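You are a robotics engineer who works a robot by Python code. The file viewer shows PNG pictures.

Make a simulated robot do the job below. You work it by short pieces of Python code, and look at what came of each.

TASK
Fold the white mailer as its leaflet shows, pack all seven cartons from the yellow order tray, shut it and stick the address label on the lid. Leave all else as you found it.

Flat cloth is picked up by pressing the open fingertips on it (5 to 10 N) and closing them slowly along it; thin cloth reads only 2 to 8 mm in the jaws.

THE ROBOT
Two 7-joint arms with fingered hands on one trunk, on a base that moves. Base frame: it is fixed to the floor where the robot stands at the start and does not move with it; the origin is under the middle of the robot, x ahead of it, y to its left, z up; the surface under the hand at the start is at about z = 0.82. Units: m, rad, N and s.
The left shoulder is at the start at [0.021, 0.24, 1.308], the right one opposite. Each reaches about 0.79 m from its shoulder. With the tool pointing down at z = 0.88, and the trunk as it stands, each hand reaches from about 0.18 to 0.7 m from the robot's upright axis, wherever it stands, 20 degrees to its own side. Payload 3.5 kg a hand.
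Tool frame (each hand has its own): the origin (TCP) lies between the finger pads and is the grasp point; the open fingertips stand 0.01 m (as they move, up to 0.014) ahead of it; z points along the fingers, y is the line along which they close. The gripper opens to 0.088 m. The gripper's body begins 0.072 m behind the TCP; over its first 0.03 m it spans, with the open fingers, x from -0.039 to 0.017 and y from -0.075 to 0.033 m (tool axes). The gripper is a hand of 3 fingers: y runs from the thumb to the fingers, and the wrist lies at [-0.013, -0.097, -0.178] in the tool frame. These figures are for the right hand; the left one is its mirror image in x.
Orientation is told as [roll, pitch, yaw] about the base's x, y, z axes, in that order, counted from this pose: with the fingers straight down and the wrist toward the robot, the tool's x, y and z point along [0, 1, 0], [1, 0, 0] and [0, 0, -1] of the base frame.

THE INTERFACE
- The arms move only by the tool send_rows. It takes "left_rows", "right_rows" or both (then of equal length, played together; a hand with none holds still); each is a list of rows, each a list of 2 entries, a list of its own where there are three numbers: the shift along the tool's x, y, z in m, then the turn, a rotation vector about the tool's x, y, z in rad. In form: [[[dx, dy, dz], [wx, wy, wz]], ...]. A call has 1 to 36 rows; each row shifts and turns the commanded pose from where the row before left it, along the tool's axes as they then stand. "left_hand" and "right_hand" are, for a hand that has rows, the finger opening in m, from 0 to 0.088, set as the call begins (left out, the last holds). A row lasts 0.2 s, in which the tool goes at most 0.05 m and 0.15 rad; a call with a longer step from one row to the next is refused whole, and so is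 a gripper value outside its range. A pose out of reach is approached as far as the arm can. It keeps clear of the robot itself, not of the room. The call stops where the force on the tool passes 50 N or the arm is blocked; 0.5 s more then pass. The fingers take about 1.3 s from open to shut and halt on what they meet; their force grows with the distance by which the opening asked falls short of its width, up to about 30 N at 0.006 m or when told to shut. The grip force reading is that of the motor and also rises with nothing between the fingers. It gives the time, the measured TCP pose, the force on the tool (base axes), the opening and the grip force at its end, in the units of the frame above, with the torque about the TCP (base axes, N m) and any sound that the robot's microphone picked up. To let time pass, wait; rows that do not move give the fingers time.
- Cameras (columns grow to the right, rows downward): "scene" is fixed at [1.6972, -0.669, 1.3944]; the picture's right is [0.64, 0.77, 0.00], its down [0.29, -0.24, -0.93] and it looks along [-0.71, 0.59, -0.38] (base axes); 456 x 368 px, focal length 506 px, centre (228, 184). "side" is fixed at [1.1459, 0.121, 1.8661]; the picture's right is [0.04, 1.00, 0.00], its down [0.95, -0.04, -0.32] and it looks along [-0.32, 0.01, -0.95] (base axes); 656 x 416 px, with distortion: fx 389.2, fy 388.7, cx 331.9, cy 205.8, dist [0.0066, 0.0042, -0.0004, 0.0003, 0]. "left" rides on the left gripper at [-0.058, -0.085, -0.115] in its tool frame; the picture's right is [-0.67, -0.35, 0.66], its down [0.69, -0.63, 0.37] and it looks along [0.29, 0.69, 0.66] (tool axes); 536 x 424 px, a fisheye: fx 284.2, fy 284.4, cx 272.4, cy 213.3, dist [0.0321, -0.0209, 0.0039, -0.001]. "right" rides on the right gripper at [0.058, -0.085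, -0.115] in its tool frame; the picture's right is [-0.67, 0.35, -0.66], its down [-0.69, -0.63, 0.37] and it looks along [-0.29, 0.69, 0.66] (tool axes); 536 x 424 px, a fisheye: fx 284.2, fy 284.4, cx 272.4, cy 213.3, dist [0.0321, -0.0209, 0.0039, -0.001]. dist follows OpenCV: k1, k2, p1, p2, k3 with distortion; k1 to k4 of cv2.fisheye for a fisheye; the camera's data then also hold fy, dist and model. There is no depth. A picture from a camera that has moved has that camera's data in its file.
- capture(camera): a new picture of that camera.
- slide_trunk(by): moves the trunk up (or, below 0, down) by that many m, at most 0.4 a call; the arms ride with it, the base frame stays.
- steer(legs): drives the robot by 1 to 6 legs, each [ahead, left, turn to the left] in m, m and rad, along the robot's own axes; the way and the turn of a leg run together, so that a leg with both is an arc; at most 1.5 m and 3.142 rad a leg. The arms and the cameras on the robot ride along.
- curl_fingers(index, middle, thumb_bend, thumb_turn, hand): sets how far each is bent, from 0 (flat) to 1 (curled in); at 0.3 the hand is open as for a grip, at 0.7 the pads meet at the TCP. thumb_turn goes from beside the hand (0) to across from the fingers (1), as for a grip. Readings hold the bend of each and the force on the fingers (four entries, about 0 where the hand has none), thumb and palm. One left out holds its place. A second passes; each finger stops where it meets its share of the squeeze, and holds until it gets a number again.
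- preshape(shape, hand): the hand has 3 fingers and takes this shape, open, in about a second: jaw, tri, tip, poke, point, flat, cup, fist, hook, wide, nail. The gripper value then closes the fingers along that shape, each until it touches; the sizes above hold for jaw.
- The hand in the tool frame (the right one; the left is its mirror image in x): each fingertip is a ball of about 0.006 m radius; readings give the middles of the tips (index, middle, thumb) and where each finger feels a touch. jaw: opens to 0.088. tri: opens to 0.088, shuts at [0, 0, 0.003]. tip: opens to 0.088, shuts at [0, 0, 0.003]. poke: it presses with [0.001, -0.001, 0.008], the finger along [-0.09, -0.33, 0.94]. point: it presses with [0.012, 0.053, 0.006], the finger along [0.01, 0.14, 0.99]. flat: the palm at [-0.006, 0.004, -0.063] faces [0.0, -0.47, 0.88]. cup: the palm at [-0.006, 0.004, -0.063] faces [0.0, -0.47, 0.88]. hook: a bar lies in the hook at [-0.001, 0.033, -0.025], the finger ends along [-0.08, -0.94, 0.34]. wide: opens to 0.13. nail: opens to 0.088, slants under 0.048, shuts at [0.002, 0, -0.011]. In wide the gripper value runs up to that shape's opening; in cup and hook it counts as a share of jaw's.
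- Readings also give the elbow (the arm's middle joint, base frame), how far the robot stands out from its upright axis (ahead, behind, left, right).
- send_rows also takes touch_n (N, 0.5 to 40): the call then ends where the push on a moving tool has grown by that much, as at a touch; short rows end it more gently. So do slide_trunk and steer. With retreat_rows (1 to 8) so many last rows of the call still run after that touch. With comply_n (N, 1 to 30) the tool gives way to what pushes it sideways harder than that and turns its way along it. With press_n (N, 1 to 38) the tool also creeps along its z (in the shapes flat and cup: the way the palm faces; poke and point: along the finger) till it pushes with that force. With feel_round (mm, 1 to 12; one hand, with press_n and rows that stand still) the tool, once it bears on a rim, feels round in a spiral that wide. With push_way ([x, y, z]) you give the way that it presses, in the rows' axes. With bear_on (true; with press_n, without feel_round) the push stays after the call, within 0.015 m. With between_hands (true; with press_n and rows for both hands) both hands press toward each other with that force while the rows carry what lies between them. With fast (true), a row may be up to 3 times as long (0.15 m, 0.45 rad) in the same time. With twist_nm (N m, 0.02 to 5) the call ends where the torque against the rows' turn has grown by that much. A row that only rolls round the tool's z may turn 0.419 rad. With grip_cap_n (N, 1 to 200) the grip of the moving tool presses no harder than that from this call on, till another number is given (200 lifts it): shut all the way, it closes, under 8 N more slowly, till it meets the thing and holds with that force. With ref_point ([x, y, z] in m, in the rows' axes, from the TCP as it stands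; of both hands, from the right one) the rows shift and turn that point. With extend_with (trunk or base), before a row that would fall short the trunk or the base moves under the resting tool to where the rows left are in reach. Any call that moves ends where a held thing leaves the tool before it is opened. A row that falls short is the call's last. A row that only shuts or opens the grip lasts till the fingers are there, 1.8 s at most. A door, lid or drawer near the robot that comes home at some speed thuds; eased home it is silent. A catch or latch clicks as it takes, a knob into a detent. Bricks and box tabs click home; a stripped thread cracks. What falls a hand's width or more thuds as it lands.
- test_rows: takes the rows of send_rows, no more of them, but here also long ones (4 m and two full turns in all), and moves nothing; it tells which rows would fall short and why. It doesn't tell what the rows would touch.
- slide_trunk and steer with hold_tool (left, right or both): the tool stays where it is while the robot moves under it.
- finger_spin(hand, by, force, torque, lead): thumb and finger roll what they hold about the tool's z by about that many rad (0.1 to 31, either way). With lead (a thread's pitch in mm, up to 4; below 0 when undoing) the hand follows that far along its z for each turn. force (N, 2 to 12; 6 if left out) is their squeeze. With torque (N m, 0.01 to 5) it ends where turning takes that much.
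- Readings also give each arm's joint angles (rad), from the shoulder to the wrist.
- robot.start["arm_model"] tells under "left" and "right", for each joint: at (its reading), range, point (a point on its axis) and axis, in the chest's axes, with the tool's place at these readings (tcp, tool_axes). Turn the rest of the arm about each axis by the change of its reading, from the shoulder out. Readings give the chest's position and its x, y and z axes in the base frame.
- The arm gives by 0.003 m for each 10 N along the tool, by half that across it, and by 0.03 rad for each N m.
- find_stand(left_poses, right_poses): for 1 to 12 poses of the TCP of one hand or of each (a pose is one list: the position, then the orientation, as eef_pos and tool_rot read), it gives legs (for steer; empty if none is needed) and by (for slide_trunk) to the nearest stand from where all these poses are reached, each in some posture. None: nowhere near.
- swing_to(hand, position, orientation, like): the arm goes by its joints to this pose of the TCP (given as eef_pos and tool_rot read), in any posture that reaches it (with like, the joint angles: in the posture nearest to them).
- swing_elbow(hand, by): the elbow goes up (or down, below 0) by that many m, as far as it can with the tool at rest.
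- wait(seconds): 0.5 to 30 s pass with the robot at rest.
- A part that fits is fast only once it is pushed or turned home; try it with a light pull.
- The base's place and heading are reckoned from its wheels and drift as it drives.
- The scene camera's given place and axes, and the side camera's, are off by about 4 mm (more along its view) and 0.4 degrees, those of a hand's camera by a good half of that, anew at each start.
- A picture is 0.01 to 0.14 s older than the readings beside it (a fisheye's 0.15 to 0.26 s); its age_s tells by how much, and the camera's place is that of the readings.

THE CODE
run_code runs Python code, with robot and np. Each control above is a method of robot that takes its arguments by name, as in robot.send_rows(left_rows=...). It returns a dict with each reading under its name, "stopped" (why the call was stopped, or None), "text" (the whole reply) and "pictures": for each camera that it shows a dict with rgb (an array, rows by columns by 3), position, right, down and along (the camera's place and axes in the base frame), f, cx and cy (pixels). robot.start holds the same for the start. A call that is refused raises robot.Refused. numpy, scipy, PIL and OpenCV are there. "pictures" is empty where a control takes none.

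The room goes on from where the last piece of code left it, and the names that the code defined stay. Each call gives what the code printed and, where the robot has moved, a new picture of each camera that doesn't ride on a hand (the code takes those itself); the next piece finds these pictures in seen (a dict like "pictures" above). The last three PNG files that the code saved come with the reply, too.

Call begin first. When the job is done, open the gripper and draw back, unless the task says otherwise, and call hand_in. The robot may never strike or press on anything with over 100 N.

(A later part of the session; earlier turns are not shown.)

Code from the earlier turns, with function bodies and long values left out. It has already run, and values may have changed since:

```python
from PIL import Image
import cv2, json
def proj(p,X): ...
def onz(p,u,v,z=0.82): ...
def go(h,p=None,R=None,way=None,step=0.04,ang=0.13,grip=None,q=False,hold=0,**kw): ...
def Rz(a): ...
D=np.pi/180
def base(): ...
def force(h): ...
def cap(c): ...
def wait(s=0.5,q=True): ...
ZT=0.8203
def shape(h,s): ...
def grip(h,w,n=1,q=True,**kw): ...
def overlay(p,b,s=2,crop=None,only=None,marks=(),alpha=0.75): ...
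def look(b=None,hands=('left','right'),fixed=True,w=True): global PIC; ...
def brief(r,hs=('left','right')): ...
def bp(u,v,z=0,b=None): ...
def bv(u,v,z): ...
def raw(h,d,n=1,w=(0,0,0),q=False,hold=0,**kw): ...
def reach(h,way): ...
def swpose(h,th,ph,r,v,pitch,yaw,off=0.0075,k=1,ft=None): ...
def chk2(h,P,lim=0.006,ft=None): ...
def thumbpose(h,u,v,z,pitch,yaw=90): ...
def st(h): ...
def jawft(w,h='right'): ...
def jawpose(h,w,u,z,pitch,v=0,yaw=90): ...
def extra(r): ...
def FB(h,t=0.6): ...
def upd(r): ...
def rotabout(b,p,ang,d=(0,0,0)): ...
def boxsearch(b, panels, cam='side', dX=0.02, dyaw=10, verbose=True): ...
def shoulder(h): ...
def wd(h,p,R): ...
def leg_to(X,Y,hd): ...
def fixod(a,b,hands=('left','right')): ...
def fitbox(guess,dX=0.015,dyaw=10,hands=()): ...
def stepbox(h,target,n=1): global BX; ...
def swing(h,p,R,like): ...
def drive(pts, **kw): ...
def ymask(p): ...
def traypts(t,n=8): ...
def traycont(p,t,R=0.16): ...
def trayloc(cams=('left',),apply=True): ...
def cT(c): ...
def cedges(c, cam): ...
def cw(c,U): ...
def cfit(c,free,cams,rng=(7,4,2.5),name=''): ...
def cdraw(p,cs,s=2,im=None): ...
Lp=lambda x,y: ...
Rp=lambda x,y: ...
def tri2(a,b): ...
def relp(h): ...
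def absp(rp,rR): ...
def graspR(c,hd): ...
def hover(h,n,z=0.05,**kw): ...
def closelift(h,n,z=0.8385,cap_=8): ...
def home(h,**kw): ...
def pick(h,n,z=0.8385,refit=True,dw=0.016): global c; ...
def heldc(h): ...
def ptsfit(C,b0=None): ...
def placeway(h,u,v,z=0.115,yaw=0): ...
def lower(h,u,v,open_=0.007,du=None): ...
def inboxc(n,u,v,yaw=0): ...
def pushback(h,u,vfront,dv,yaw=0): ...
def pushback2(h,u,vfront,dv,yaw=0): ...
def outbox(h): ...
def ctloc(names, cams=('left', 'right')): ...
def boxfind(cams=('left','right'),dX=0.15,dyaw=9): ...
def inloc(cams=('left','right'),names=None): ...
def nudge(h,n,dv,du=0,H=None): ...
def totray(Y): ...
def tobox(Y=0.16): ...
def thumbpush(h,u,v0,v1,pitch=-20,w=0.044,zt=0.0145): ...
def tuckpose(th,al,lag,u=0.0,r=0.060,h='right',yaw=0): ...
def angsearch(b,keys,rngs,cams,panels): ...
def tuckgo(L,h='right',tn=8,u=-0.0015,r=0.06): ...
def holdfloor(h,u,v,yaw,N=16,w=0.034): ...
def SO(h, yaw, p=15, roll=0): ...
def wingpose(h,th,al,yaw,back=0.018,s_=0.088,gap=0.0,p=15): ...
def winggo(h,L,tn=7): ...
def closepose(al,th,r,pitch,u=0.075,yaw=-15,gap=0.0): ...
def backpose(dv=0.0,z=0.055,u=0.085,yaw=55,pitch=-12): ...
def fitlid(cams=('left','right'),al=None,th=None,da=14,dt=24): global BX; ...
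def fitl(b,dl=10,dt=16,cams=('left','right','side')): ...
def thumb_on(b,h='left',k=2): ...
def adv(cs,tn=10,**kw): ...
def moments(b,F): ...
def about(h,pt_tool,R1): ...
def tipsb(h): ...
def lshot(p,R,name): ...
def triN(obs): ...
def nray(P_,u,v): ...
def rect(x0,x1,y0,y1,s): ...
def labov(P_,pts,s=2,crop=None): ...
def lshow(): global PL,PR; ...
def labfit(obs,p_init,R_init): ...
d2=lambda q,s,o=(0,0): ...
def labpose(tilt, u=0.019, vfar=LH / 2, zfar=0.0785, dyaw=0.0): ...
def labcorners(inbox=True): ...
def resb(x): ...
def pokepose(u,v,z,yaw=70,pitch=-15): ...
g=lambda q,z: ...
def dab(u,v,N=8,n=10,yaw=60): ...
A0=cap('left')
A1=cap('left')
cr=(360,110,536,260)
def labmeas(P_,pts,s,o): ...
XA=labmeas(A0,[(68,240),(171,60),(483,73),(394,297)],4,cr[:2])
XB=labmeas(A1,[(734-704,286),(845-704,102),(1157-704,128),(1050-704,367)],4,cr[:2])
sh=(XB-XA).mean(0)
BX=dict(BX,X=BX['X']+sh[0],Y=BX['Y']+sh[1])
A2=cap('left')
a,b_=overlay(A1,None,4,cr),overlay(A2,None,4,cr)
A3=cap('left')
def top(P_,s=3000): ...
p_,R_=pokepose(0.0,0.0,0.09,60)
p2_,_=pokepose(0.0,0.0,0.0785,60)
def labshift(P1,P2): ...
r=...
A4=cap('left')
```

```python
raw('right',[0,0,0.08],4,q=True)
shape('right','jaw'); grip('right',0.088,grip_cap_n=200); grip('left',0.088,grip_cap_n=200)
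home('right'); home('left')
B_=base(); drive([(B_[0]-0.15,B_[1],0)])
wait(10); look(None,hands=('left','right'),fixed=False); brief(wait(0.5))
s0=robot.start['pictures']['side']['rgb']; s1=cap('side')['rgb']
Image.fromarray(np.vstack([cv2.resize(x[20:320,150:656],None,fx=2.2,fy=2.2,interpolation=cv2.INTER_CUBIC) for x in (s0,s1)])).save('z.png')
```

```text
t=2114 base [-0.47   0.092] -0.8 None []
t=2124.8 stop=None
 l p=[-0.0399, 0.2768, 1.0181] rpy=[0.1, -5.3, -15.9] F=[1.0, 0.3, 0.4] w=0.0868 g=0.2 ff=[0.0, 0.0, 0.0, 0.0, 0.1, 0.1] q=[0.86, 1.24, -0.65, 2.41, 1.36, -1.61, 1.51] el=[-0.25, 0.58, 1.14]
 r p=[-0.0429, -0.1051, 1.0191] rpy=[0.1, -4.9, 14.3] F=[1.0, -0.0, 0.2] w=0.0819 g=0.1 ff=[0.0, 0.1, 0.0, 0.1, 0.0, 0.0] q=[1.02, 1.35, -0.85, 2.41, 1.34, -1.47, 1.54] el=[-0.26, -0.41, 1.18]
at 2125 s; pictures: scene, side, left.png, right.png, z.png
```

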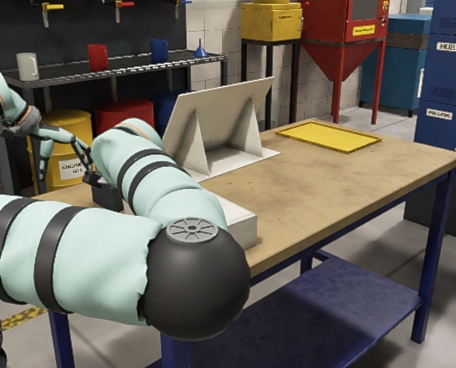

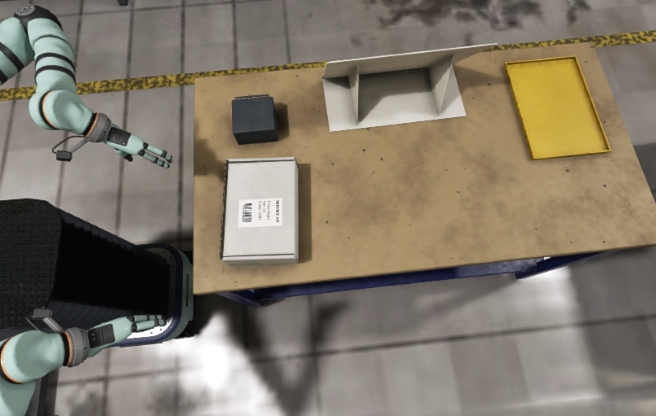

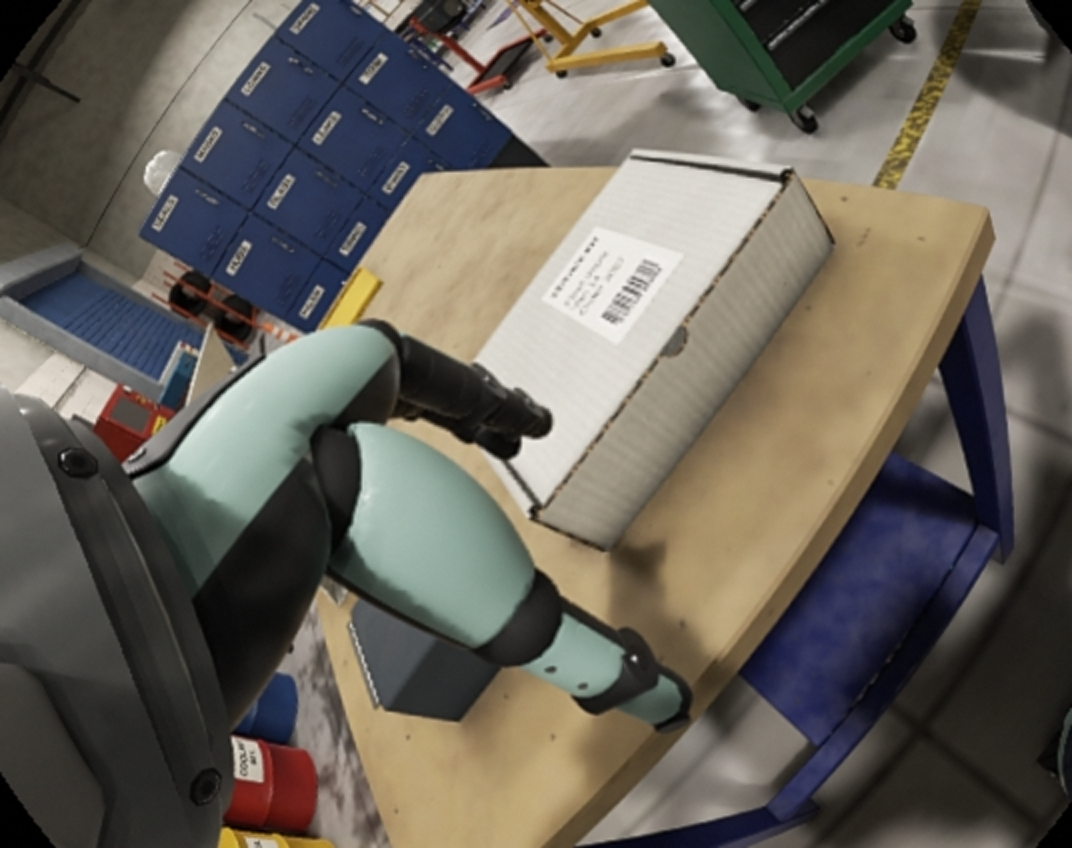

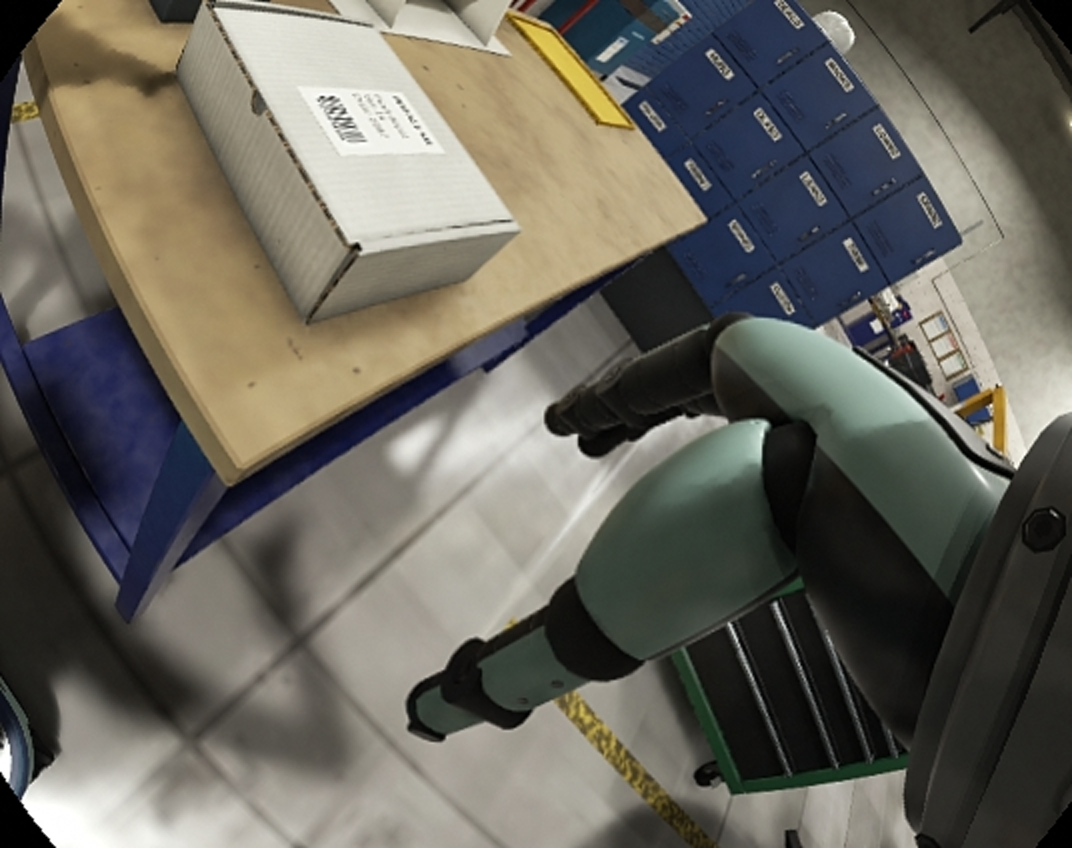

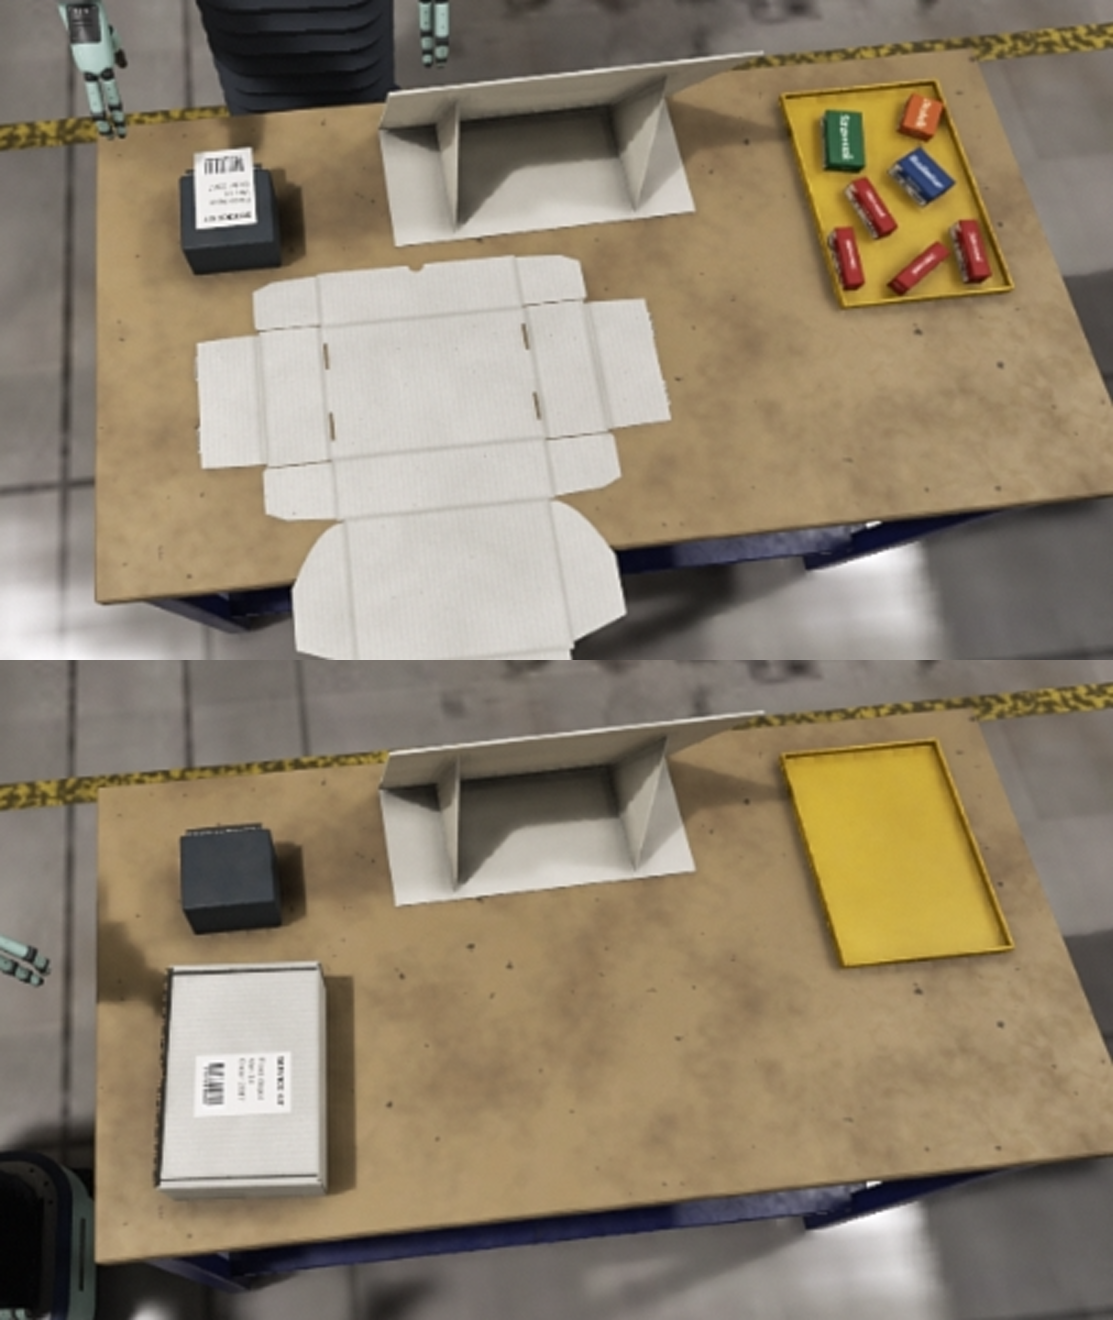

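Request:
hand_in()

```text
Handed in.
```

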